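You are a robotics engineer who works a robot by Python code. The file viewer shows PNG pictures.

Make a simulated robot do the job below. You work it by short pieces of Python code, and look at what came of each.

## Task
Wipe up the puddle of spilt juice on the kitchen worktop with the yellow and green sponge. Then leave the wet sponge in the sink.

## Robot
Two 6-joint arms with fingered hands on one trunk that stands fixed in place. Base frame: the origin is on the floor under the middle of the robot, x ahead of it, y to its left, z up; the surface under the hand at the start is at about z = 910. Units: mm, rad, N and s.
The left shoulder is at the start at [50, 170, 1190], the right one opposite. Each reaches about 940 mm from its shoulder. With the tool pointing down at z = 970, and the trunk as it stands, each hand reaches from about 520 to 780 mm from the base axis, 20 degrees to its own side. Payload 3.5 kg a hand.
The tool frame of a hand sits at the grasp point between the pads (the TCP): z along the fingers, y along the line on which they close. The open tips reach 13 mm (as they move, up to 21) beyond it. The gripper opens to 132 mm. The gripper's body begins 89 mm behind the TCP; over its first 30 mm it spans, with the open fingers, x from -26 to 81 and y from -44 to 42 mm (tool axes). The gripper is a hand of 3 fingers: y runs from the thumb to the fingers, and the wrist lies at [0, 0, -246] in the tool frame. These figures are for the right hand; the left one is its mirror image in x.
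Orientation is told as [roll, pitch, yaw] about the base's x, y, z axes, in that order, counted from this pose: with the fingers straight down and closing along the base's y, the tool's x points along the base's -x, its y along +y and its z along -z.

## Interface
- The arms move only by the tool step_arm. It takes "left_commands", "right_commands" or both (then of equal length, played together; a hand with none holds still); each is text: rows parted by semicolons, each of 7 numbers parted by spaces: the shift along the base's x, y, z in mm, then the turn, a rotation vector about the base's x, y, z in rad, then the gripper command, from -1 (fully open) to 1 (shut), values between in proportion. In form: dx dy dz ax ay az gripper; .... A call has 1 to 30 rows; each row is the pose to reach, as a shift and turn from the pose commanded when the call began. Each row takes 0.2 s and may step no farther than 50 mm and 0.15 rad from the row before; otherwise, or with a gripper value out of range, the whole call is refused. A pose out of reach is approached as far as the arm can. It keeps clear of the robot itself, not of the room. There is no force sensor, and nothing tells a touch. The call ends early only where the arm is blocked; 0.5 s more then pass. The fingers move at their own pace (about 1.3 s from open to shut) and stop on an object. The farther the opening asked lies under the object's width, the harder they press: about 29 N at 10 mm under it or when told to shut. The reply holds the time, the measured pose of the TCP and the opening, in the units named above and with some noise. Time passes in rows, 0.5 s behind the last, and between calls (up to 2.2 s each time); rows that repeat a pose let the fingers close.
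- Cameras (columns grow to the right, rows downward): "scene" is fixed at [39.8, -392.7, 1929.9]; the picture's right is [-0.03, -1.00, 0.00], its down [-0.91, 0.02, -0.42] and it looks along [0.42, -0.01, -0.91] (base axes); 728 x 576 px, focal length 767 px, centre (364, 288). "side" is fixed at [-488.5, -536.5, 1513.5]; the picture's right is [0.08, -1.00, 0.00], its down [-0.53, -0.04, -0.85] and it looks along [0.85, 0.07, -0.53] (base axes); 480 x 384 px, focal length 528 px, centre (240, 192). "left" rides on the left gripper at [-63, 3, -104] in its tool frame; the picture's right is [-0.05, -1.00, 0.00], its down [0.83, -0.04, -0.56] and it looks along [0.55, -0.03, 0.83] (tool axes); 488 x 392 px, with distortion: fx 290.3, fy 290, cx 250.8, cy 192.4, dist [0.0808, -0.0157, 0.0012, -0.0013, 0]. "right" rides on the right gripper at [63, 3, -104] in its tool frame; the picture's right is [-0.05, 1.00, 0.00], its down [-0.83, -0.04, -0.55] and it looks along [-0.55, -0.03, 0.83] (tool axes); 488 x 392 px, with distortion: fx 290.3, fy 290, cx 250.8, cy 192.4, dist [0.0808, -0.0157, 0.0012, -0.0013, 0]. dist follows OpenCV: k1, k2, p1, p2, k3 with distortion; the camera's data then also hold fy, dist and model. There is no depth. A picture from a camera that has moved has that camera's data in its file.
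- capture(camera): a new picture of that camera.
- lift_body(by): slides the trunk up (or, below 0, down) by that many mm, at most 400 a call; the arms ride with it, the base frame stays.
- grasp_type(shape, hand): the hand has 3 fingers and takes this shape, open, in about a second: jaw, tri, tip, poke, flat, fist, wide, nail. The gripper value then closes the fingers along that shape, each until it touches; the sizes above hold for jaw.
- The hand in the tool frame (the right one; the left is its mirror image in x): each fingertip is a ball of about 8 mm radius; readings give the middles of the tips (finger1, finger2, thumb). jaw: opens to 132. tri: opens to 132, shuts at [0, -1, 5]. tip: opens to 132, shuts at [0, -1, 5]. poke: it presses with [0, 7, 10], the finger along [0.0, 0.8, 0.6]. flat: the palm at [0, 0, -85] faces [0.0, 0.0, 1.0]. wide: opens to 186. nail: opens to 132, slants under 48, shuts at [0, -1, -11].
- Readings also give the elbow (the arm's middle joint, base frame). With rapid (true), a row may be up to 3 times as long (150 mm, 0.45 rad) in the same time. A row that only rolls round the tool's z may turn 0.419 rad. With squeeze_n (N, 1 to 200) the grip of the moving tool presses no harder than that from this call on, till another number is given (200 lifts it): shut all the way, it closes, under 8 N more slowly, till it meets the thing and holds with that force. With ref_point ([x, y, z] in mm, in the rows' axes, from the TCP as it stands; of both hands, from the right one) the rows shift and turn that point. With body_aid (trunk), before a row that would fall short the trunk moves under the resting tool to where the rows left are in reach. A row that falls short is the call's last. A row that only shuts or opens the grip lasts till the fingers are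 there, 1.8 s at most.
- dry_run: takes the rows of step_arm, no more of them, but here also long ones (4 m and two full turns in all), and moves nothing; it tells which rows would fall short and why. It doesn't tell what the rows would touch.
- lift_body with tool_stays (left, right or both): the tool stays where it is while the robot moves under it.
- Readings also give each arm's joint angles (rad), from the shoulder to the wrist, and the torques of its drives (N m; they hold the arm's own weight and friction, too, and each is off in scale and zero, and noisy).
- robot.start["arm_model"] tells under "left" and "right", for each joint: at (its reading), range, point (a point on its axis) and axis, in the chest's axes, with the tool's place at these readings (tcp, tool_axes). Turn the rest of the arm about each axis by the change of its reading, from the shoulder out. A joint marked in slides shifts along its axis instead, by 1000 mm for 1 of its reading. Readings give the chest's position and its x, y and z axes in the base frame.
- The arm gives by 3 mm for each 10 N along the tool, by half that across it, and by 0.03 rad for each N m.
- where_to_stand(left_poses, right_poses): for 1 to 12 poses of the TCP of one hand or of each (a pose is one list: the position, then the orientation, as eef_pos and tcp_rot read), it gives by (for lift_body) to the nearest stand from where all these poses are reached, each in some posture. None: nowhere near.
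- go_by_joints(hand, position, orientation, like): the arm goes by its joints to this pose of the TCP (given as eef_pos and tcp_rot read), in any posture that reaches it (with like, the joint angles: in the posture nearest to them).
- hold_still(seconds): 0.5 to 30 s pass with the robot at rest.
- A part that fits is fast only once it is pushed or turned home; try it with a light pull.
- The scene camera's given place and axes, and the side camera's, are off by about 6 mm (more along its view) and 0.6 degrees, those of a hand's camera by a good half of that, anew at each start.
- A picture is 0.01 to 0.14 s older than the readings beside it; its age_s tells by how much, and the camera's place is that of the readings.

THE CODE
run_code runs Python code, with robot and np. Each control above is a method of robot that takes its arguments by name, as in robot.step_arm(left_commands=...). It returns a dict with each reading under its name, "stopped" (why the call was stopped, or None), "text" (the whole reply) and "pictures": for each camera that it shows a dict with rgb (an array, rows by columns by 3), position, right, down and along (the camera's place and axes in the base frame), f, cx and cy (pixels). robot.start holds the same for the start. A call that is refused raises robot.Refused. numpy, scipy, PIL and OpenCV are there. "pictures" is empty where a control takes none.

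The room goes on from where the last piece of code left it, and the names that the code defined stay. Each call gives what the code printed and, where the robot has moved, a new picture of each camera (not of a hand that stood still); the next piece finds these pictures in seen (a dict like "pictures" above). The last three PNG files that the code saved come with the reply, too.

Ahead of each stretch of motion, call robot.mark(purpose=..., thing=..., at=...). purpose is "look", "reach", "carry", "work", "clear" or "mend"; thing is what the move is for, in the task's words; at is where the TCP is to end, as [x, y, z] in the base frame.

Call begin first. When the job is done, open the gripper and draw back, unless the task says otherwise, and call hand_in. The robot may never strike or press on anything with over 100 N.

Request:
begin()

```text
The code runs in /workdir/runs/start0.
t: 0.0
left_eef_pos: [554.6, -63.6, 1162.4]
left_tcp_rot: [0.001, 0.001, 0.0]
left_opening: 132.2
left_shape: jaw
left_fingertips: [[-12.2, 73.6, 4.2], [12.3, 73.9, 4.3], [-0.5, -74.3, 3.7]]
left_joint angles: [-0.433, 1.948, 0.0, 0.176, 0.0, -1.946, 2.002]
left_joint torques: [-0.04, 11.25, 0.32, 6.15, 0.03, 0.09, -0.1]
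left_elbow: [469.6, -25.0, 1372.5]
right_eef_pos: [410.6, -560.6, 1110.8]
right_tcp_rot: [0.0, 0.0, 0.0]
right_opening: 131.9
right_shape: jaw
right_fingertips: [[12.3, 74.5, 4.3], [-11.2, 73.8, 5.4], [-1.3, -74.0, 3.5]]
right_joint angles: [0.827, 1.88, 0.0, 0.138, 0.0, -1.88, -2.398]
right_joint torques: [0.77, 11.19, -1.44, 8.8, 0.13, -0.16, -0.01]
right_elbow: [344.7, -490.8, 1331.2]
trunk travel left (down, up): [-675.0, 35.0]
chest position: [1.7, -0.4, 1188.9]
chest axes: [[1.0, 0.0, -0.0008], [0.0, 1.0, 0.0008], [0.0008, -0.0008, 1.0]]
at 0 s; pictures: scene, right, left, side
```

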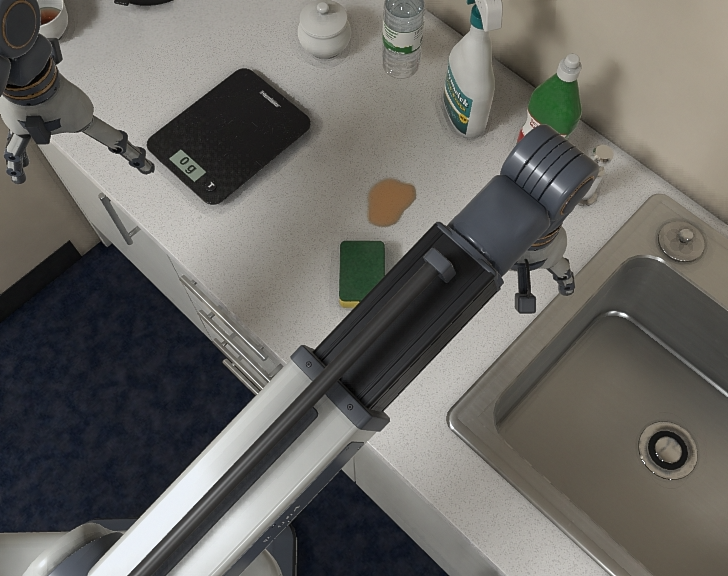

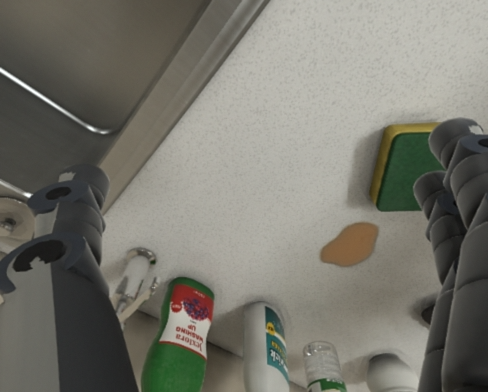

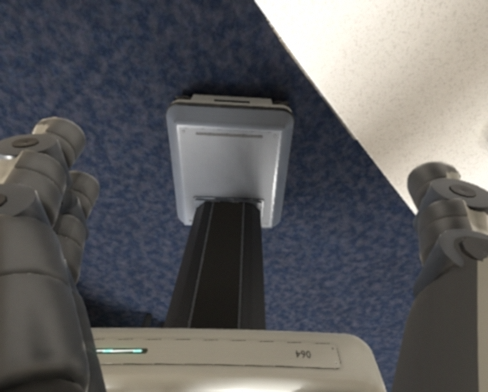

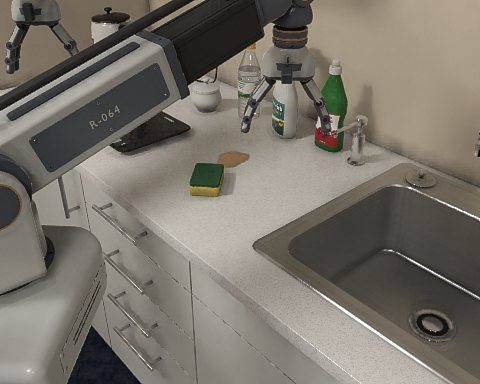

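```python
import numpy as np, cv2
from PIL import Image
S=robot.start
print(S.keys())
for k,v in S['pictures'].items():
    print(k,{a:(b if a!='rgb' else b.shape) for a,b in v.items()})
print(S['arm_model'])
print(S.get('text'))
def up(img,box,s,name):
    im=Image.fromarray(img).crop(box); im=im.resize((im.width*s,im.height*s),Image.BICUBIC); im.save(name)
up(S['pictures']['scene']['rgb'],(300,150,460,330),6,'a.png')
up(S['pictures']['side']['rgb'],(160,120,290,220),7,'b.png')
up(S['pictures']['right']['rgb'],(290,100,488,290),5,'c.png')
```

```text
dict_keys(['stopped', 'text', 't', 'left_eef_pos', 'left_tcp_rot', 'left_opening', 'left_shape', 'left_fingertips', 'left_joint angles', 'left_joint torques', 'left_elbow', 'right_eef_pos', 'right_tcp_rot', 'right_opening', 'right_shape', 'right_fingertips', 'right_joint angles', 'right_joint torques', 'right_elbow', 'trunk travel left (down, up)', 'chest position', 'chest axes', 'pictures', 'arm_model'])
scene {'position': array([  39.8, -392.7, 1929.9]), 'right': array([-0.0256, -0.9997,  0.    ]), 'down': array([-0.9064,  0.0232, -0.4217]), 'along': array([ 0.4215, -0.0108, -0.9067]), 'f': 766.8, 'cx': 364.0, 'cy': 288.0, 'age_s': 0.073, 'rgb': (576, 728, 3)}
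right {'position': array([ 346.2, -559.1, 1216.7]), 'right': array([ 0.0519,  0.9986, -0.    ]), 'down': array([ 0.831 , -0.0432,  0.5547]), 'along': array([ 0.554 , -0.0288, -0.832 ]), 'f': 290.3, 'cx': 250.8, 'cy': 192.4, 'fy': 290.0, 'dist': array([ 0.0808, -0.0157,  0.0012, -0.0013,  0.    ]), 'model': 'radial', 'age_s': 0.048, 'rgb': (392, 488, 3)}
left {'position': array([ 618.4,  -60.3, 1266. ]), 'right': array([ 5.260e-02, -9.986e-01, -4.000e-04]), 'down': array([-0.8308, -0.0439,  0.5548]), 'along': array([-0.554 , -0.0289, -0.8321]), 'f': 290.3, 'cx': 250.8, 'cy': 192.4, 'fy': 290.0, 'dist': array([ 0.0808, -0.0157,  0.0012, -0.0013,  0.    ]), 'model': 'radial', 'age_s': 0.054, 'rgb': (392, 488, 3)}
side {'position': array([-488.5, -536.5, 1513.5]), 'right': array([ 0.0772, -0.997 ,  0.    ]), 'down': array([-0.5259, -0.0407, -0.8496]), 'along': array([ 0.847 ,  0.0656, -0.5275]), 'f': 527.5, 'cx': 240.0, 'cy': 192.0, 'age_s': 0.072, 'rgb': (384, 480, 3)}
{'left': {'at': [-0.43214, 1.94744, 0.0, 0.17698, -0.0007, -1.94674, 2.00224], 'range': [[-1.8675, 1.8675], [0.66323, 2.40855], [0.0, 0.0], [0.0, 0.27925], [-2.86234, 2.86234], [-2.00713, 2.00713], [-3.00197, 3.00197]], 'point': [[49.2, 170.8, -129.3], [49.1, 170.9, 0.7], [302.3, 54.2, 111.3], [468.6, -22.5, 183.9], [468.6, -22.5, 183.9], [553.0, -61.4, 220.8], [553.1, -61.5, 155.8]], 'axis': [[-0.0008, 0.0008, 1.0], [-0.4189, -0.908, 0.0004], [0.0, 0.0, 0.0], [0.8441, -0.3892, 0.3688], [-0.8441, 0.3892, -0.3688], [-0.4186, -0.9082, -0.0003], [-0.0017, 0.0005, 1.0]], 'slides': [False, False, False, True, False, False, False], 'tcp': [553.4, -61.5, -25.5], 'tool_axes': [[-1.0, 0.0005, -0.0017], [0.0005, 1.0, -0.0005], [0.0017, -0.0005, -1.0]]}, 'right': {'at': [0.82694, 1.88024, 0.0, 0.13701, 0.0, -1.88024, -2.39773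], 'range': [[-1.8675, 1.8675], [0.66323, 2.40855], [0.0, 0.0], [0.0, 0.27925], [-2.86234, 2.86234], [-2.00713, 2.00713], [-3.00197, 3.00197]], 'point': [[49.2, -169.2, -129.1], [49.1, -169.1, 0.9], [242.5, -379.3, 92.6], [343.8, -489.3, 140.6], [343.8, -489.3, 140.6], [408.2, -559.4, 171.1], [408.3, -559.4, 106.1]], 'axis': [[0.0008, -0.0008, -1.0], [-0.7359, -0.6771, 0.0], [0.0, 0.0, 0.0], [0.6447, -0.7007, 0.3055], [0.6447, -0.7007, 0.3055], [-0.7359, -0.6771, 0.0], [0.0007, -0.0008, -1.0]], 'slides': [False, False, False, True, False, False, False], 'tcp': [408.4, -559.6, -75.2], 'tool_axes': [[-1.0, 0.0, -0.0007], [0.0, 1.0, -0.0008], [0.0007, -0.0008, -1.0]]}}
t: 0.0
left_eef_pos: [554.6, -63.6, 1162.4]
left_tcp_rot: [0.001, 0.001, 0.0]
left_opening: 132.2
left_shape: jaw
left_fingertips: [[-12.2, 73.6, 4.2], [12.3, 73.9, 4.3], [-0.5, -74.3, 3.7]]
left_joint angles: [-0.433, 1.948, 0.0, 0.176, 0.0, -1.946, 2.002]
left_joint torques: [-0.04, 11.25, 0.32, 6.15, 0.03, 0.09, -0.1]
left_elbow: [469.6, -25.0, 1372.5]
right_eef_pos: [410.6, -560.6, 1110.8]
right_tcp_rot: [0.0, 0.0, 0.0]
right_opening: 131.9
right_shape: jaw
right_fingertips: [[12.3, 74.5, 4.3], [-11.2, 73.8, 5.4], [-1.3, -74.0, 3.5]]
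right_joint angles: [0.827, 1.88, 0.0, 0.138, 0.0, -1.88, -2.398]
right_joint torques: [0.77, 11.19, -1.44, 8.8, 0.13, -0.16, -0.01]
right_elbow: [344.7, -490.8, 1331.2]
trunk travel left (down, up): [-675.0, 35.0]
chest position: [1.7, -0.4, 1188.9]
chest axes: [[1.0, 0.0, -0.0008], [0.0, 1.0, 0.0008], [0.0008, -0.0008, 1.0]]
at 0 s; pictures: a.png, b.png, c.png
```

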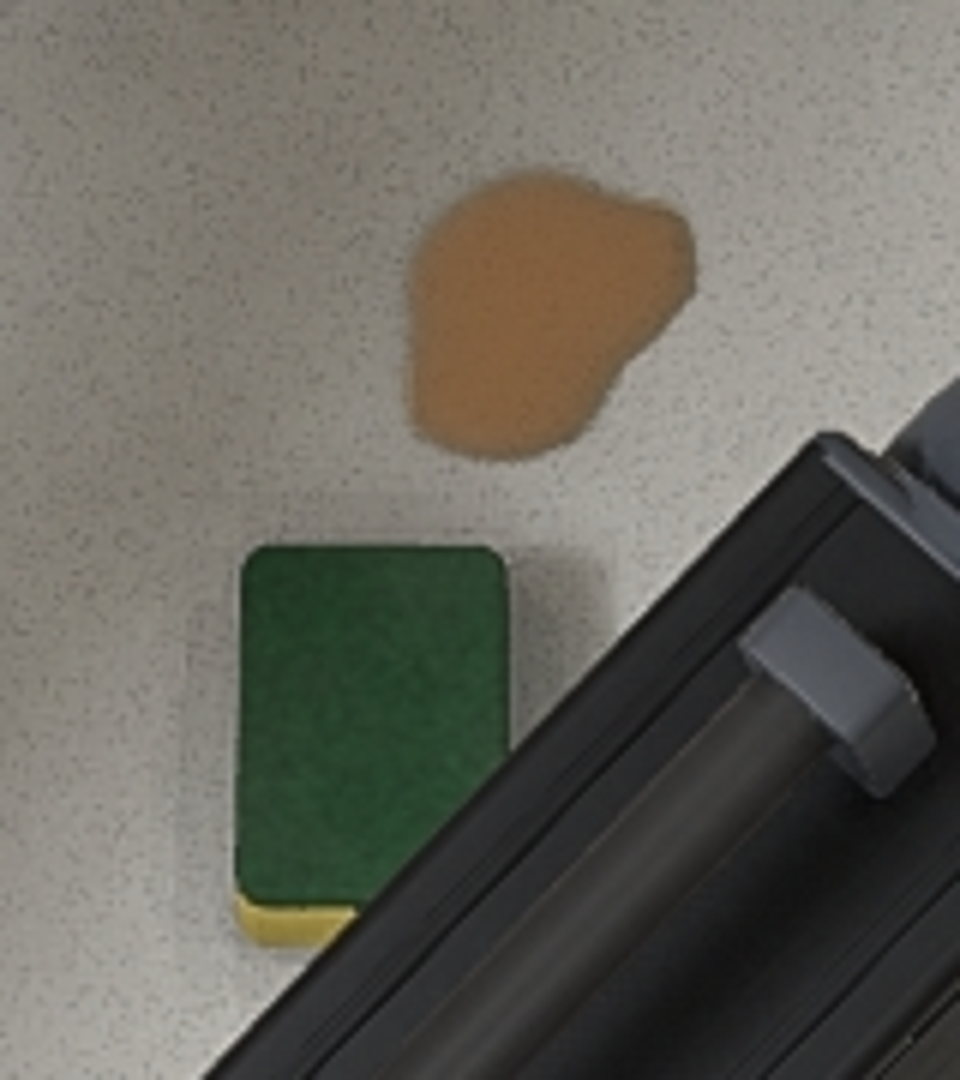

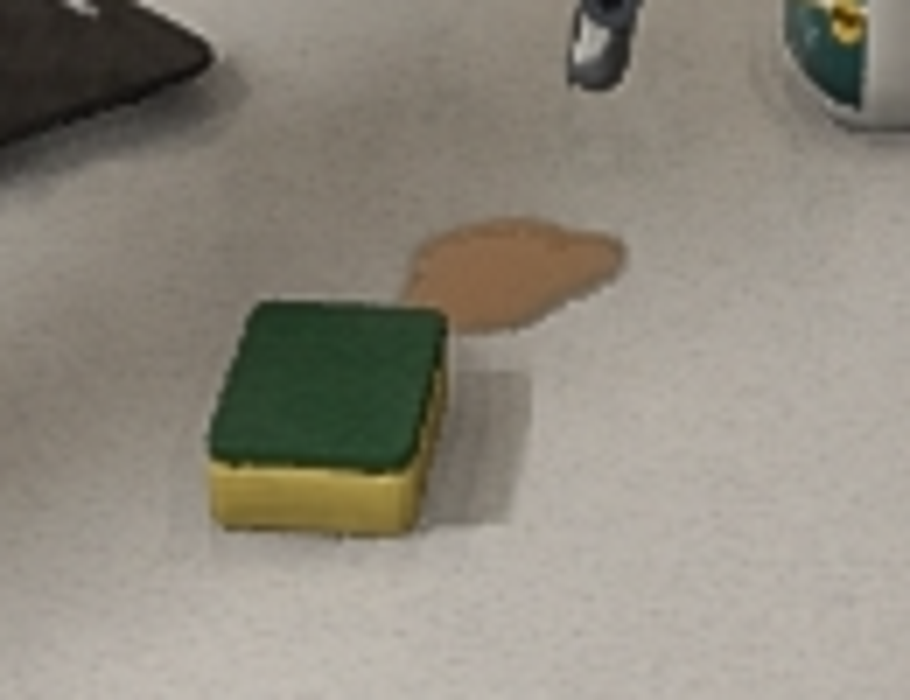

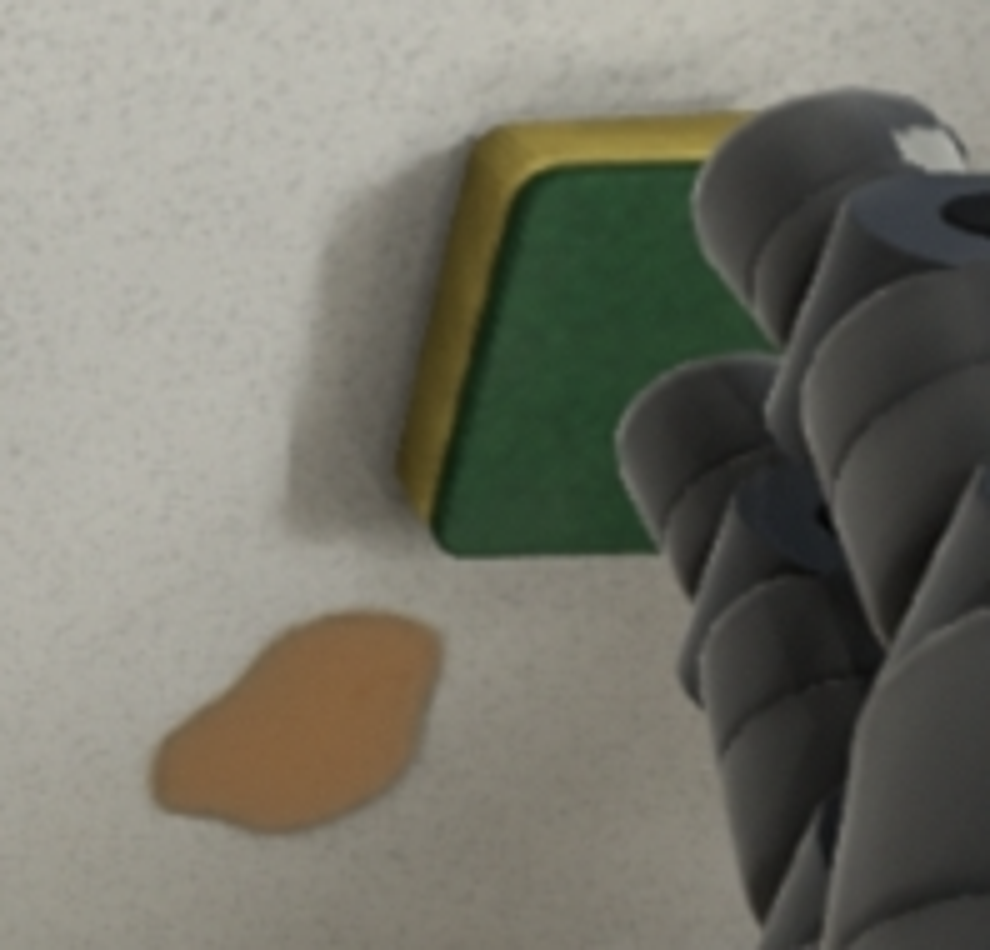

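```python
P0=S['pictures']
def ray(c,u,v):
    if 'dist' in c:
        K=np.array([[c['f'],0,c['cx']],[0,c['fy'],c['cy']],[0,0,1]])
        x,y=cv2.undistortPoints(np.array([[[u,v]]],float),K,np.array(c['dist']))[0,0]
    else:
        x,y=(u-c['cx'])/c['f'],(v-c['cy'])/c['f']
    d=x*c['right']+y*c['down']+c['along']; return np.array(c['position'],float),d/np.linalg.norm(d)
def hit(c,u,v,z):
    o,d=ray(c,u,v); return o+d*(z-o[2])/d[2]
def tri(*obs):
    A=np.zeros((3,3));b=np.zeros(3);R=[]
    for c,u,v in obs:
        o,d=ray(c,u,v);M=np.eye(3)-np.outer(d,d);A+=M;b+=M@o;R.append((o,M))
    p=np.linalg.solve(A,b); return p.round(1),[round(float(np.linalg.norm(M@(p-o))),1) for o,M in R]
def proj(c,p):
    q=np.array(p,float)-c['position']; x,y,z=q@c['right'],q@c['down'],q@c['along']
    if 'dist' in c:
        K=np.array([[c['f'],0,c['cx']],[0,c['fy'],c['cy']],[0,0,1]])
        return cv2.projectPoints(np.array([[x,y,z]]),np.zeros(3),np.zeros(3),K,np.array(c['dist']))[0][0,0]
    return np.array([c['cx']+c['f']*x/z,c['cy']+c['f']*y/z])
sc,sd,rt=P0['scene'],P0['side'],P0['right']
A=lambda x,y:(sc,300+x/6-.5,150+y/6-.5)
B=lambda x,y:(sd,160+x/7-.5,120+y/7-.5)
C=lambda x,y:(rt,290+x/5-.5,100+y/5-.5)
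print('far right top',tri(A(508,545),B(450,311),C(428,558)), tri(A(508,545),B(450,311)))
print('far left top',tri(A(240,545),B(254,299)))
print('near left top',tri(A(234,905),B(203,460)))
print('near right top',tri(B(410,470),C(516,168)))
print('near left bottom',tri(A(236,950),B(210,529)))
print('near right bottom',tri(B(416,537),C(480,126)))
print('puddle tip',tri(A(695,250),B(626,256),C(151,780)),tri(A(695,250),B(626,256)),tri(A(695,250),C(151,780)))
def pudmask(img):
    h=cv2.cvtColor(img,cv2.COLOR_RGB2HSV); return (h[...,0]>6)&(h[...,0]<20)&(h[...,1]>80)&(h[...,2]>80)
for name,c,box in [('scene',sc,(355,165,430,235)),('right',rt,(310,212,390,275)),('side',sd,(210,145,255,172))]:
    m=pudmask(c['rgb']); mm=np.zeros_like(m); mm[box[1]:box[3],box[0]:box[2]]=1; m&=mm
    vs,us=np.nonzero(m)
    for z in (900,910,920):
        pts=np.array([hit(c,u,v,z) for u,v in zip(us,vs)])
        print(name,z,pts.mean(0).round(1),pts.min(0).round(1),pts.max(0).round(1))
for z in (935,940,945):
  print(z,[hit(*a,z).round(1) for a in (A(508,545),A(240,545),A(234,905))])
  print(z,[hit(*a,z).round(1) for a in (B(450,311),B(254,299),B(203,460),B(410,470))])
  print(z,[hit(*a,z).round(1) for a in (C(428,558),C(516,168))])
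print('drain',tri((sc,668,450),(sd,432,324)))
print('sink corner',tri((sc,447,418),(sd,252,245)))
print('knob',tri((sc,682,240),(sd,421,179)))
up(sc['rgb'],(420,170,728,576),3,'a.png'); up(sd['rgb'],(230,120,480,384),4,'b.png')
```

```text
far right top (array([ 573.2, -424.3,  932. ]), [13.6, 8.6, 5.4]) (array([ 581.7, -426.3,  924.6]), [10.6, 10.6])
far left top (array([ 583.1, -360.3,  925.3]), [10.2, 10.2])
near left top (array([ 488.1, -357.9,  919.6]), [9.9, 9.9])
near right top (array([ 474.2, -415.6,  924.5]), [1.2, 1.2])
near left bottom (array([ 487.4, -358.3,  894.5]), [9.2, 9.2])
near right bottom (array([ 473.2, -416. ,  901.7]), [0.2, 0.2])
puddle tip (array([ 680. , -476.5,  898.2]), [14.2, 9.2, 5.5]) (array([ 685.8, -479.4,  892.9]), [11.5, 11.5]) (array([ 663.7, -482. ,  921.6]), [8.3, 8.3])
scene 900 [ 667.4 -447.8  900. ] [ 624.7 -488.1  900. ] [ 708.1 -415.7  900. ]
scene 910 [ 661.3 -447.2  910. ] [ 619.  -487.2  910. ] [ 701.6 -415.4  910. ]
scene 920 [ 655.2 -446.7  920. ] [ 613.3 -486.3  920. ] [ 695.1 -415.2  920. ]
right 900 [ 657.7 -428.2  900. ] [ 615.9 -470.1  900. ] [ 700. -395.  900.]
right 910 [ 647.9 -432.3  910. ] [ 607.4 -472.9  910. ] [ 688.8 -400.1  910. ]
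right 920 [ 638.1 -436.5  920. ] [ 598.9 -475.7  920. ] [ 677.7 -405.3  920. ]
side 900 [ 651.4 -427.8  900. ] [ 611.5 -464.8  900. ] [ 690.5 -395.2  900. ]
side 910 [ 632.8 -429.6  910. ] [ 593.6 -466.   910. ] [ 671.3 -397.5  910. ]
side 920 [ 614.3 -431.4  920. ] [ 575.6 -467.1  920. ] [ 652.1 -399.8  920. ]
935 [array([ 579. , -436.2,  935. ]), array([ 580.7, -370.4,  935. ]), array([ 483.9, -367.8,  935. ])]
935 [array([ 558.2, -418.5,  935. ]), array([ 561.3, -353.8,  935. ]), array([ 459.2, -353.4,  935. ]), array([ 458.2, -416.7,  935. ])]
935 [array([ 568.4, -421. ,  935. ]), array([ 469.2, -422. ,  935. ])]
940 [array([ 576.3, -436. ,  940. ]), array([ 577.9, -370.6,  940. ]), array([ 481.7, -368. ,  940. ])]
940 [array([ 549.1, -419.5,  940. ]), array([ 552.3, -355.4,  940. ]), array([ 451., -355.,  940.]), array([ 450. , -417.7,  940. ])]
940 [array([ 564.5, -423.4,  940. ]), array([ 467. , -424.4,  940. ])]
945 [array([ 573.6, -435.8,  945. ]), array([ 575.2, -370.7,  945. ]), array([ 479.5, -368.1,  945. ])]
945 [array([ 540.1, -420.5,  945. ]), array([ 543.2, -356.9,  945. ]), array([ 442.8, -356.6,  945. ]), array([ 441.8, -418.8,  945. ])]
945 [array([ 560.6, -425.9,  945. ]), array([ 464.8, -426.8,  945. ])]
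drain (array([ 305.1, -871.3,  726.1]), [7.1, 7.1])
sink corner (array([ 318.4, -505.8,  894.7]), [8.8, 8.8])
knob (array([ 582.2, -878.4,  905.5]), [9.9, 9.9])
at 0 s; pictures: a.png, b.png
```

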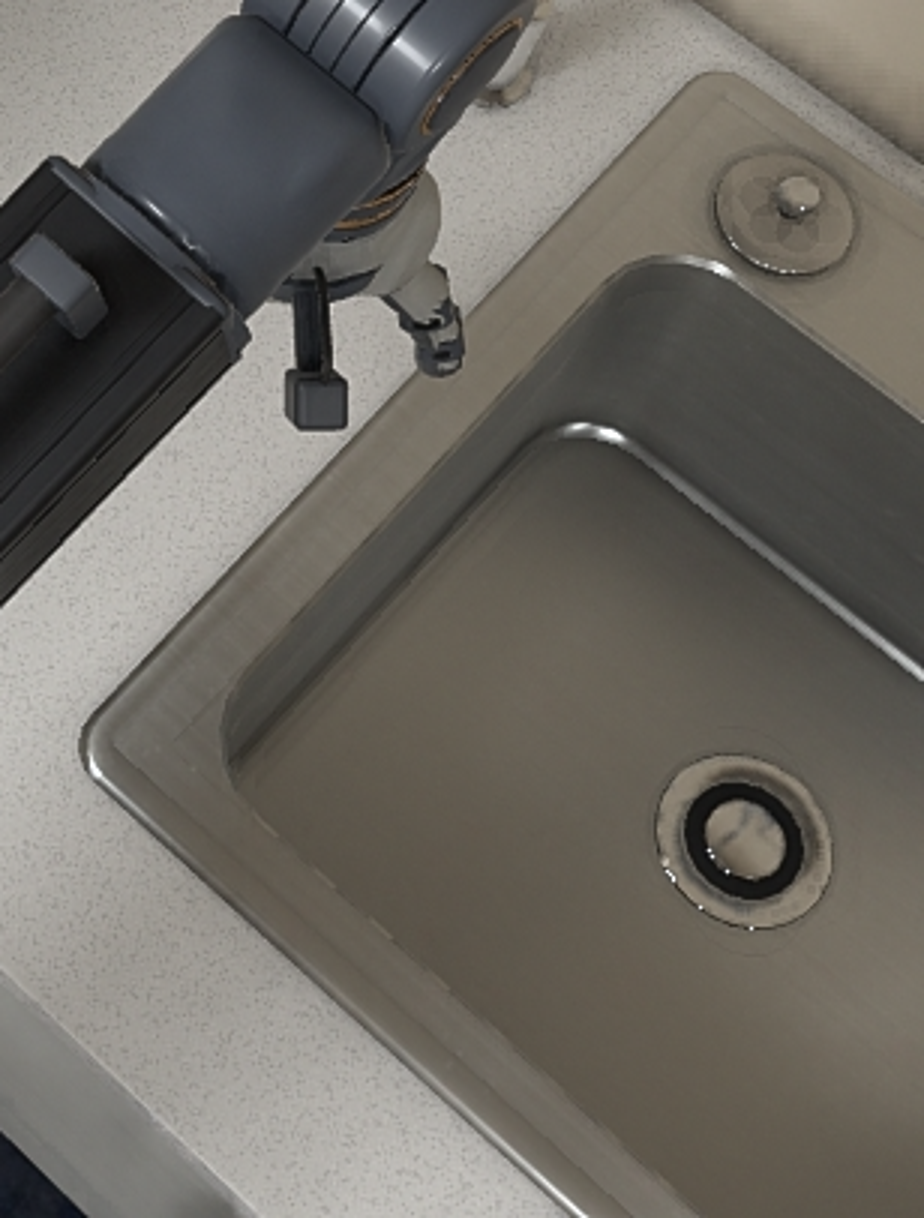

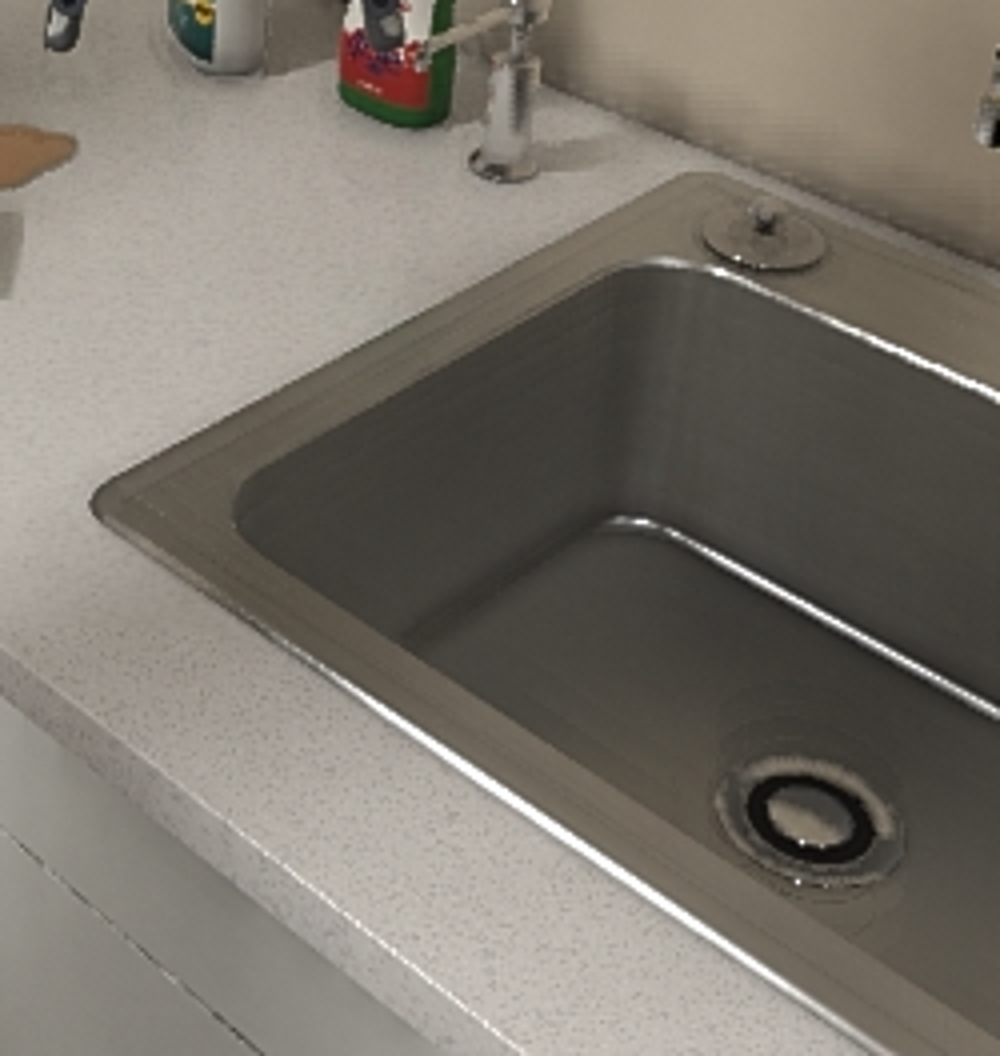

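```python
from PIL import ImageDraw
from scipy.spatial.transform import Rotation as Rot
R0=np.diag([-1.,1.,-1.])
def Rtool(rpy): return Rot.from_euler('xyz',rpy).as_matrix()@R0
def tips(r,h):
    return np.array(r[h+'_eef_pos'])+np.array(r[h+'_fingertips'])@Rtool(r[h+'_tcp_rot']).T
def crop_marks(c,box,s,pts,rad=8):
    im=Image.fromarray(c['rgb']).crop(box); im=im.resize((im.width*s,im.height*s),Image.BICUBIC)
    d=ImageDraw.Draw(im)
    for p in pts:
        u,v=proj(c,p); r=rad*c['f']/((np.array(p)-c['position'])@c['along'])*s
        x,y=(u+.5-box[0])*s,(v+.5-box[1])*s
        d.ellipse([x-r,y-r,x+r,y+r],outline='red')
    return im
TL,TR=tips(S,'left'),tips(S,'right')
for c in (sc,sd,rt): print([proj(c,p).round(1) for p in list(TL)+list(TR)])
def side_by_side(ims,name):
    W=sum(i.width for i in ims);H=max(i.height for i in ims);o=Image.new('RGB',(W,H));x=0
    for i in ims:o.paste(i,(x,0));x+=i.width
    o.save(name)
side_by_side([crop_marks(sc,(0,120,170,200),5,TL),crop_marks(sc,(500,240,590,320),5,TR)],'a.png')
side_by_side([crop_marks(sd,(0,20,100,90),6,TL),crop_marks(sd,(230,90,345,150),6,TR)],'b.png')
crop_marks(rt,(0,0,488,392),2,TR).save('c.png')
```

```text
[array([ 16.2, 168.5]), array([ 12.6, 186. ]), array([139.2, 174. ]), array([435.8, 305.2]), array([435.1, 287.4]), array([560.8, 291.4])]
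[array([21.2, 61.9]), array([16. , 65.7]), array([87.7, 65.3]), array([249.9, 125.3]), array([251. , 120.6]), array([330.9, 124.4])]
[array([-1101.5,   -95.6]), array([-2583.7,  -318.4]), array([663.6, 314.1]), array([441.5, 139.6]), array([421.5, 187.9]), array([ 85.4, 186. ])]
at 0 s; pictures: a.png, b.png, c.png
```

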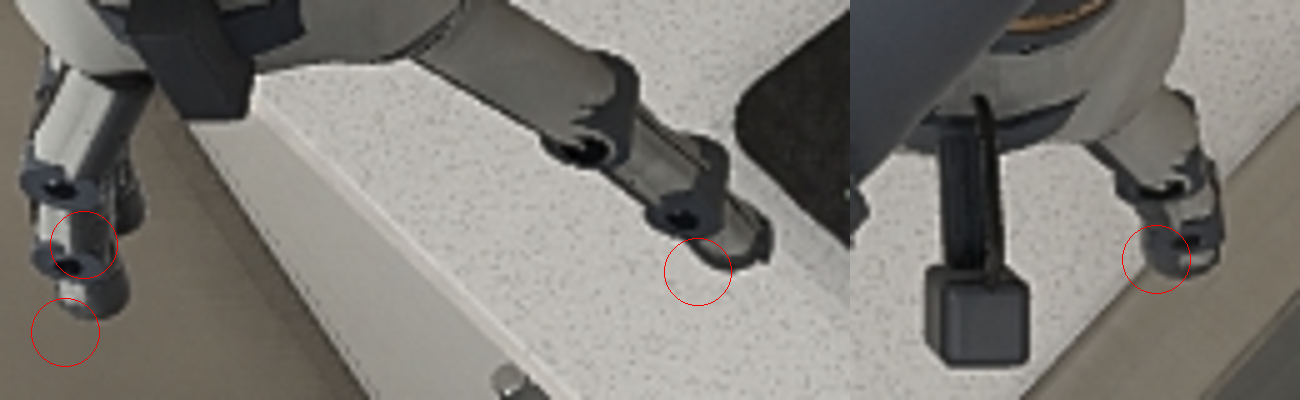

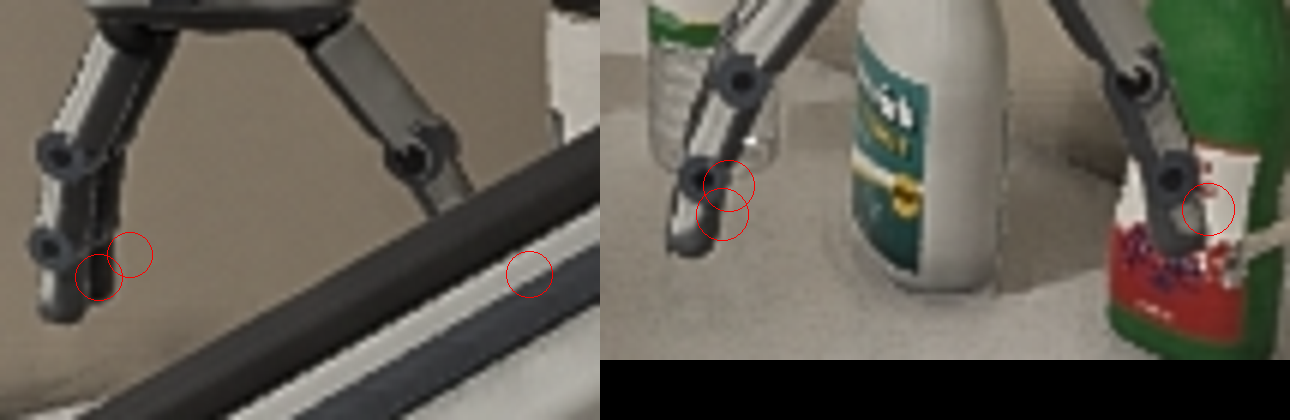

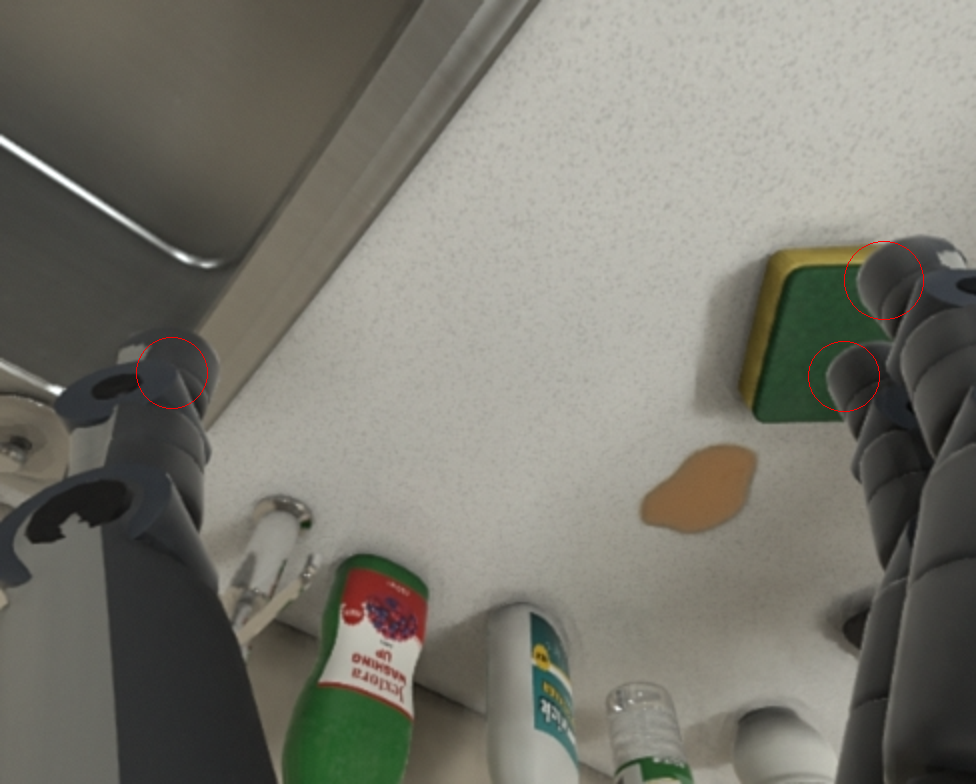

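```python
from scipy.optimize import least_squares
def corr(c,e):
    # e: shift (camera axes, mm), turn (camera axes, rad)
    M=np.array([c['right'],c['down'],c['along']]).T
    U,_,Vt=np.linalg.svd(M);M=U@Vt
    M2=M@Rot.from_rotvec(e[3:]).as_matrix(); d=dict(c)
    d['position']=np.array(c['position'])+M@e[:3]; d['right'],d['down'],d['along']=M2.T; return d
def uv(a): return np.array(a[1:])
tipobs=[('scene',TL[0],(22.1,159.1)),('scene',TL[1],(18.5,176.5)),('scene',TL[2],(146.5,166.5)),('scene',TR[2],(564.9,288.1)),
('side',TL[0],(15.3,66.2)),('side',TL[1],(9.5,69.3)),('side',TR[0],(244.7,128.3)),('side',TR[2],(325.8,127.5)),
('right',TR[0],(449,139)),('right',TR[1],(430.5,187.5)),('right',TR[2],(91,182))]
# sponge: cx,cy,yaw,L,W,H ; table z
def sp(x,a,b,top):
    cx,cy,yaw,L,W,H,z=x; c,s=np.cos(yaw),np.sin(yaw)
    return np.array([cx+c*a*L/2-s*b*W/2,cy+s*a*L/2+c*b*W/2,z+H*top])
spobs=[('scene',(1,-1,1),uv(A(508,545))),('scene',(1,1,1),uv(A(240,545))),('scene',(-1,1,1),uv(A(234,905))),('scene',(-1,1,0),uv(A(236,950))),
('side',(1,-1,1),uv(B(450,311))),('side',(1,1,1),uv(B(254,299))),('side',(-1,1,1),uv(B(203,460))),('side',(-1,-1,1),uv(B(412,468))),('side',(-1,1,0),uv(B(210,529))),('side',(-1,-1,0),uv(B(416,537))),
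('right',(1,-1,1),uv(C(428,558))),('right',(-1,-1,1),uv(C(516,168))),('right',(-1,-1,0),uv(C(478,126)))]
# puddle outlines
def outline(c,box):
    m=pudmask(cv2.GaussianBlur(c['rgb'],(3,3),0.6)); mm=np.zeros_like(m); mm[box[1]:box[3],box[0]:box[2]]=1; m&=mm
    m=cv2.morphologyEx(m.astype(np.uint8),cv2.MORPH_OPEN,np.ones((3,3),np.uint8))
    cs,_=cv2.findContours(m,cv2.RETR_EXTERNAL,cv2.CHAIN_APPROX_NONE); return max(cs,key=len)[:,0].astype(float)
OL={'scene':outline(sc,(355,165,430,235)),'right':outline(rt,(310,215,390,275)),'side':outline(sd,(215,145,255,172))}
def cent(c,ol,z):
    p=np.array([hit(c,u,v,z)[:2] for u,v in ol[::2]],np.float64); q=np.roll(p,-1,0); w=p[:,0]*q[:,1]-q[:,0]*p[:,1]
    return ((p+q)*w[:,None]).sum(0)/(3*w.sum())
free=[[('scene',(668,450)),('side',(432,324))],[('scene',(686,235)),('side',(420.5,173.5))],[('side',(355.5,160.5)),('right',(141,259))]]
def res(x):
    E={'scene':x[0:6],'side':x[6:12],'right':x[12:18]}; cams={k:corr(P0[k],E[k]) for k in E}; s=x[18:25]; r=[]
    for k in E:
        f=0.6 if k=='right' else 1
        r+=list(E[k][:3]/(np.array([4,4,7])*f))+list(E[k][3:]/(0.008*f))
    for k,p,o in tipobs: r+=list((proj(cams[k],p)-o)/(3 if k=='right' else 1))
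    for k,a,o in spobs: r+=list((proj(cams[k],sp(s,*a))-o)/(1.0 if k=='right' else .7))
    cs={k:cent(cams[k],OL[k],s[6]) for k in E}
    r+=list((cs['scene']-cs['right'])/1.5)+list((cs['scene']-cs['side'])/3)
    for i,ob in enumerate(free):
        for k,o in ob: r+=list((proj(cams[k],x[25+3*i:28+3*i])-o)/1.0)
    r.append((s[6]-910)/8)
    return np.array(r)
x0=np.r_[np.zeros(18),520,-390,0,98,65,28,910,305,-871,726,582,-878,920,700,-750,910]
f=least_squares(res,x0,x_scale='jac'); np.set_printoptions(suppress=True,precision=3)
print(f.cost,f.x); print(np.sqrt(np.diag(np.linalg.inv(f.jac.T@f.jac)))[18:]); print(f.fun.round(1))
E={'scene':f.x[0:6],'side':f.x[6:12],'right':f.x[12:18]}; CC={k:corr(P0[k],E[k]) for k in E}; SP=f.x[18:25]; ZT=SP[6]
for k in CC:
    p=np.array([hit(CC[k],u,v,ZT) for u,v in OL[k]]); print(k,cent(CC[k],OL[k],ZT),p.min(0),p.max(0))
for n,(u,v) in dict(spray=(466,128),water=(401,68),soap=(540,150),scaleR=(310,121),scaleN=(212,205),sinkNL=(494,412),sinkFL=(640,254),sinkN2=(650,574),sinkF2=(727,310)).items(): print(n,hit(CC['scene'],u,v,ZT))
```

```text
13.390028732884778 [  -0.74    -1.304   -0.596   -0.009   -0.005   -0.01     0.468   -0.855
    0.525    0.006    0.008    0.004   -1.933    0.5      0.953   -0.003
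   -0.005    0.001  519.598 -394.864   -0.019   96.96    64.539   25.796
  912.546  297.715 -868.695  738.795  574.588 -875.236  928.857  660.122
 -740.837  911.494]
[1.432 0.73  0.007 0.993 0.781 1.188 1.95  3.266 2.867 5.934 4.063 2.867
 4.968 7.176 3.488 5.904]
[-0.2 -0.3 -0.1 -1.2 -0.6 -1.3  0.1 -0.2  0.1  0.7  1.   0.5 -0.8  0.2
  0.2 -0.7 -1.1  0.1  0.5  0.1  0.4  0.1 -1.4 -0.8  0.5 -0.8  0.2 -0.3
  0.8  0.4  0.3  0.5  0.1  0.2  0.6 -0.9 -0.3 -0.6 -0.   0.7 -0.5 -0.2
  0.3 -0.4  0.   0.8  0.3  0.2 -0.3  0.6 -0.2  1.3 -0.1 -0.8  0.1 -0.4
 -0.7 -0.2 -0.3  0.2 -1.1 -0.1  1.1  0.8 -1.  -0.2  0.3 -0.   0.8  0.6
  0.  -0.  -0.   0.  -0.6  0.1  0.9 -0.3  0.3 -0.3  0.2 -0.1  0.3]
scene [ 649.477 -438.485] [ 607.167 -477.887  912.546] [ 687.167 -407.347  912.546]
side [ 647.22  -440.341] [ 606.658 -476.699  912.546] [ 681.363 -408.897  912.546]
right [ 649.095 -438.414] [ 607.166 -477.902  912.546] [ 688.078 -405.846  912.546]
spray [ 783.473 -566.45   912.546]
water [ 907.001 -465.937  912.546]
soap [ 739.406 -681.003  912.546]
scaleR [ 800.92  -314.958  912.546]
scaleN [ 646.059 -166.949  912.546]
sinkNL [ 315.286 -572.05   912.546]
sinkFL [ 552.424 -809.579  912.546]
sinkN2 [ 105.996 -749.129  912.546]
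sinkF2 [ 460.466 -920.04   912.546]
at 0 s; pictures: none, as the robot has not moved
```

```python
from scipy.interpolate import PchipInterpolator
cmd=dict(p=np.array(S['right_eef_pos'],float),yaw=0.0,g=-1.0)
def gval(op): return float(np.clip(1-2*op/132,-1,1))
def rows_of(P):
    # P: list of [x,y,z,yaw,g] absolute
    return ';'.join('%.2f %.2f %.2f 0 0 %.4f %.3f'%(*(np.array(q[:3])-cmd['p']),q[3]-cmd['yaw'],q[4]) for q in P)
def play(P,**k):
    global last
    r=robot.step_arm(right_commands=rows_of(P),**k); last=r
    cmd.update(p=np.array(P[-1][:3],float),yaw=P[-1][3],g=P[-1][4])
    print('stopped',r['stopped'],'t',r['t'],r['right_eef_pos'],r['right_tcp_rot'],r['right_opening'],r['right_fingertips'],r['right_joint angles'],r['right_joint torques'],r['chest position'])
    return r
def ease(n): t=np.arange(1,n+1)/n; return 0.5-0.5*np.cos(np.pi*t)
def bez(pts,s):
    pts=[np.array(p,float) for p in pts]
    while len(pts)>1: pts=[a+(b-a)*s for a,b in zip(pts,pts[1:])]
    return pts[0]
def here(): return [*cmd['p'],cmd['yaw'],cmd['g']]
goal=[519.6,-394.9,1000,-0.019,gval(100)]
P=[bez([here(),[510,-410,1085,-0.019,gval(104)],goal],s) for s in ease(10)]
print(np.linalg.norm(np.diff(np.array([here()]+P)[:,:3],axis=0),axis=1))
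robot.mark(purpose='reach',thing='yellow and green sponge',at=[519.6,-394.9,942])
r=play(P)
```

```text
[ 8.83  24.601 35.342 39.587 37.93  32.554 25.927 19.268 12.217  4.238]
stopped None t 3.1 [519.0, -395.6, 1002.2] [-0.002, -0.002, -0.019] 98.7 [[12.0, 58.1, 4.4], [-11.3, 58.0, 5.1], [0.5, -59.5, 4.2]] [0.449, 1.688, 0.0, 0.101, -0.002, -1.684, -2.0] [1.27, 11.45, -1.3, 4.49, 0.14, -0.27, 0.06] [1.8, -0.2, 1188.9]
at 3 s; pictures: scene, right, side
```

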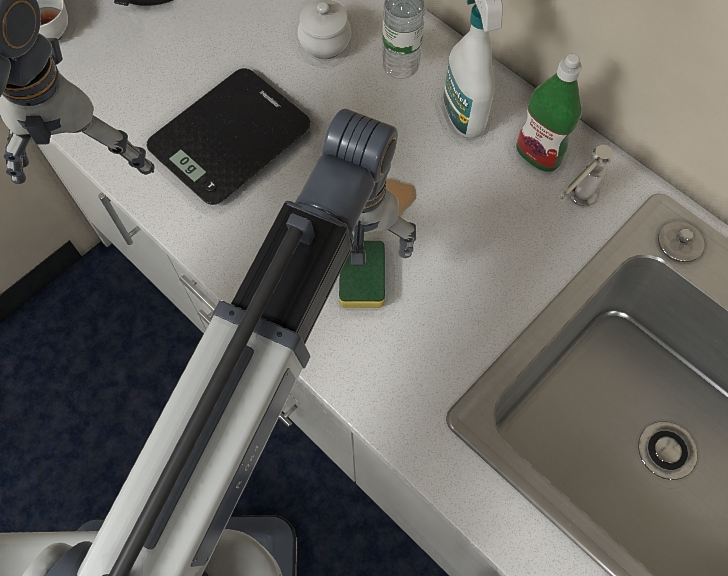

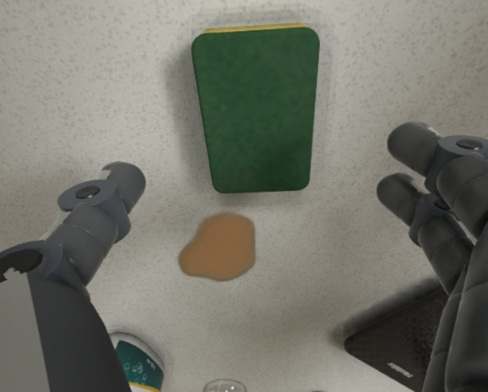

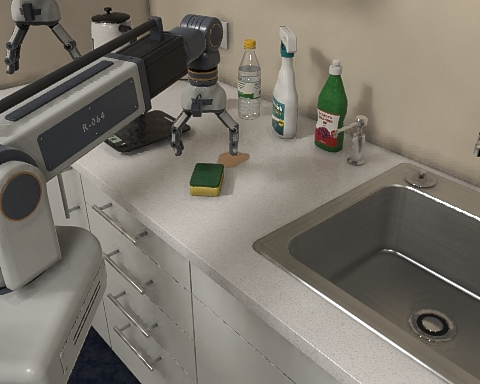

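```python
P1=dict(seen); r1=P1['right']
print({k:v for k,v in r1.items() if k!='rgb'})
c1=corr(r1,E['right'])
box=(170,10,340,210);s=5
im=Image.fromarray(r1['rgb']).crop(box); im=im.resize((im.width*s,im.height*s),Image.BICUBIC); d=ImageDraw.Draw(im)
for top in (0,1):
    q=[(proj(c1,sp(SP,a,b,top))+.5-box[:2])*s for a,b in [(1,1),(1,-1),(-1,-1),(-1,1),(1,1)]]
    d.line([tuple(p) for p in q],fill='red' if top else 'blue')
im.save('a.png')
OL1=outline(r1,(170,205,265,290))
for z in (908,910,912,914,916): print(z,cent(c1,OL1,z),cent(CC['right'],OL['right'],z))
T1=tips(last,'right')
side_by_side([crop_marks(corr(P1['scene'],E['scene']),(325,200,435,320),6,T1),crop_marks(corr(P1['side'],E['side']),(160,110,260,205),7,T1)],'b.png')
crop_marks(c1,(0,0,488,392),2,T1).save('c.png')
```

```text
{'position': array([ 454.6, -392.2, 1105.6]), 'right': array([ 0.071,  0.998, -0.003]), 'down': array([ 0.83 , -0.057,  0.555]), 'along': array([ 0.554, -0.042, -0.832]), 'f': 290.3, 'cx': 250.8, 'cy': 192.4, 'fy': 290.0, 'dist': array([ 0.081, -0.016,  0.001, -0.001,  0.   ]), 'model': 'radial', 'age_s': 0.027}
908 [ 651.36  -439.959] [ 653.618 -436.577]
910 [ 649.371 -439.495] [ 651.628 -437.385]
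912 [ 647.383 -439.03 ] [ 649.639 -438.193]
914 [ 645.394 -438.566] [ 647.649 -439.001]
916 [ 643.406 -438.102] [ 645.659 -439.809]
at 3 s; pictures: a.png, b.png, c.png
```

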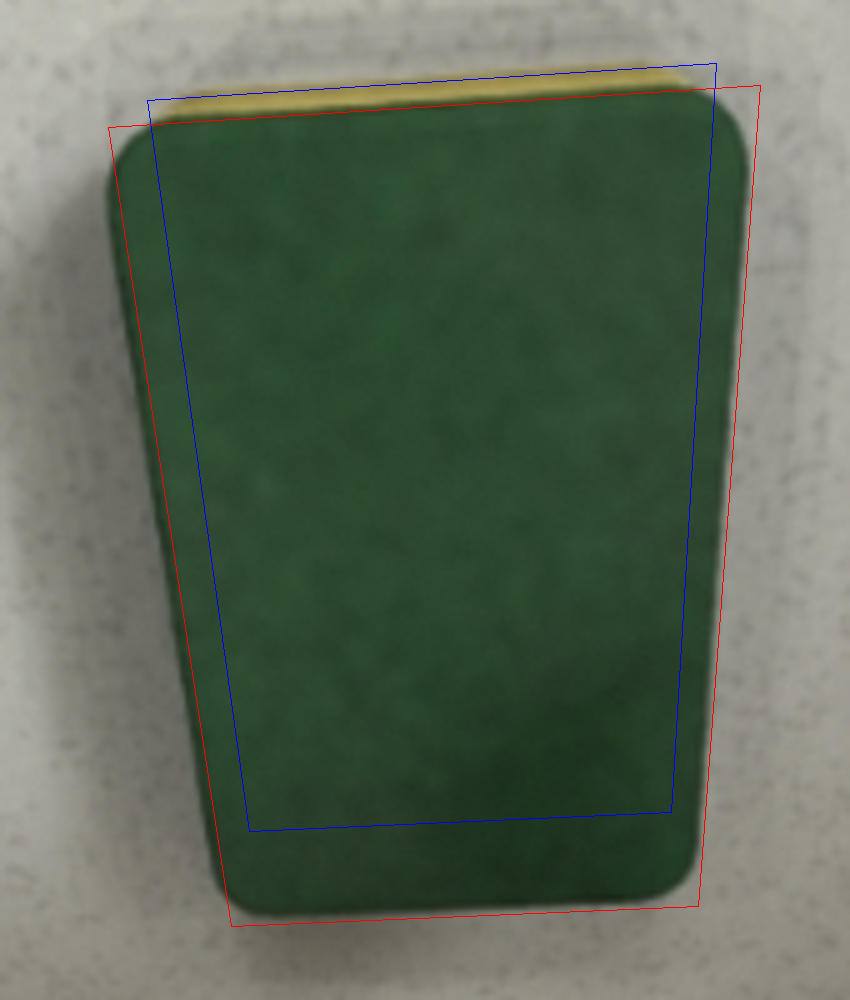

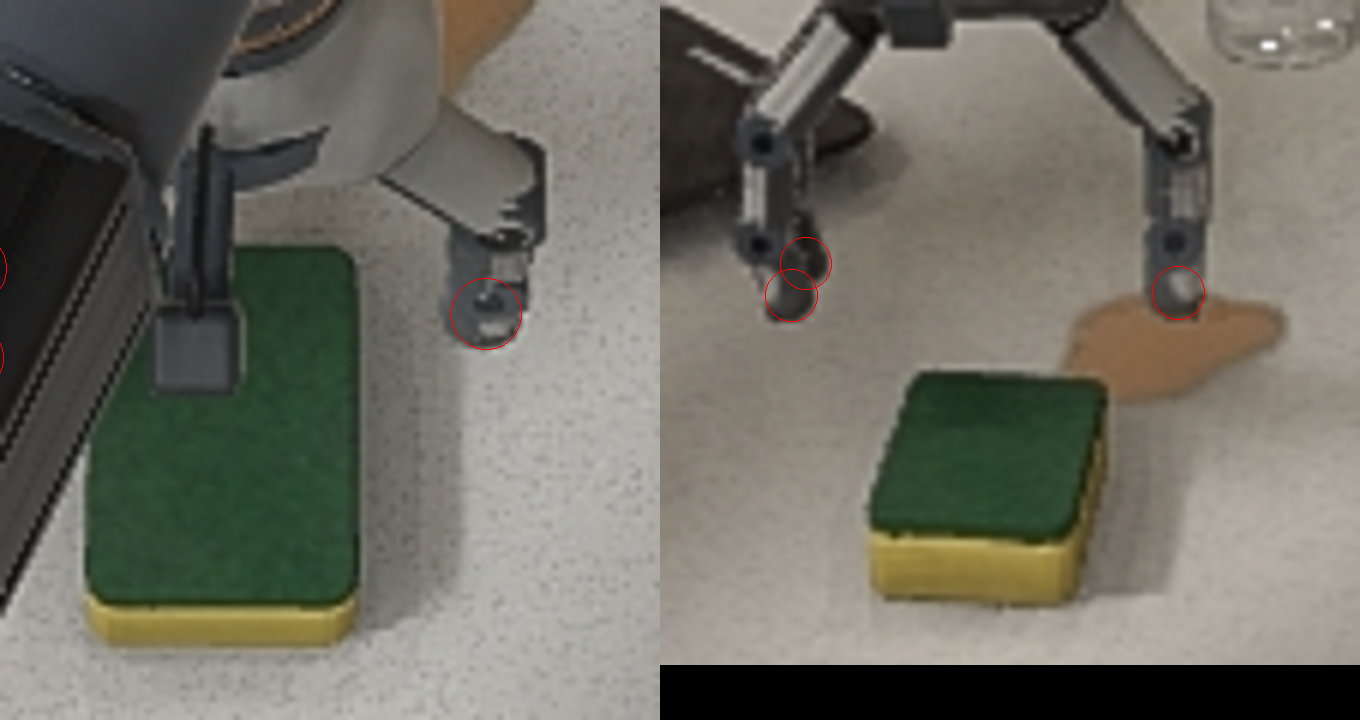

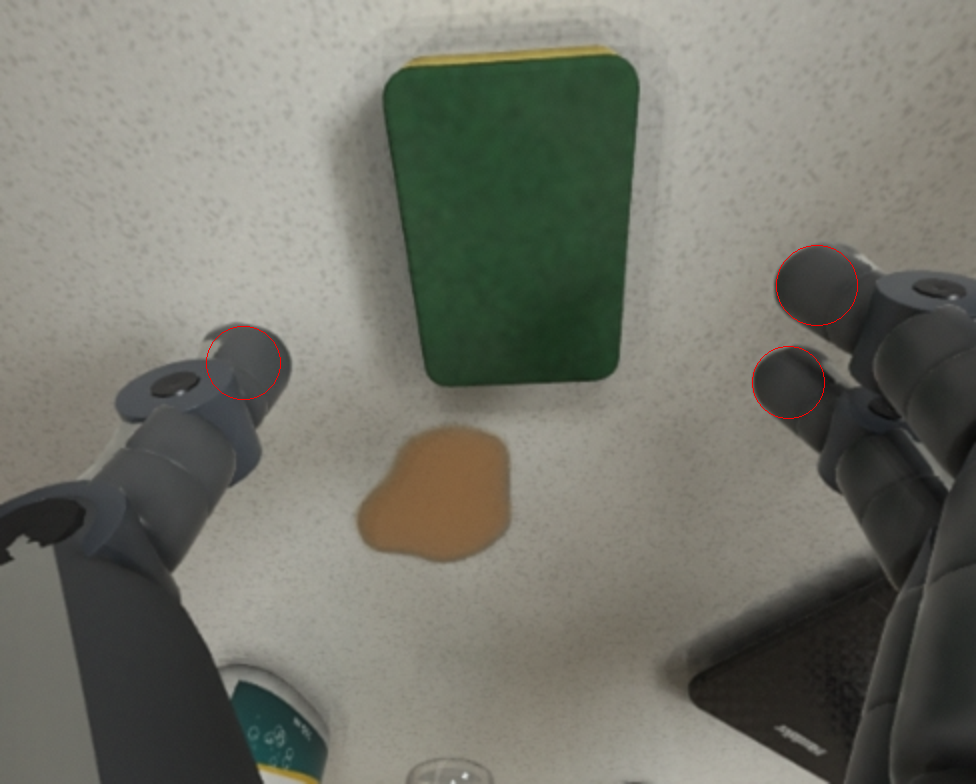

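```python
goal=[519.4,-395.0,932,-0.019,gval(84)]
P=[bez([here(),goal],s) for s in ease(5)]
P.append([*goal[:4],1.0])
robot.mark(purpose='reach',thing='yellow and green sponge',at=goal[:3])
r=play(P,squeeze_n=16)
```

```text
stopped None t 6.0 [518.3, -395.0, 934.4] [-0.002, -0.002, -0.019] 55.2 [[12.5, 34.0, 5.7], [-12.2, 34.2, 5.3], [-0.2, -40.3, 5.4]] [0.447, 1.557, 0.0, 0.098, -0.002, -1.553, -2.0] [1.55, 10.94, -1.79, 1.32, 0.13, -0.22, -0.01] [1.8, -0.2, 1188.9]
at 6 s; pictures: scene, right, side
```

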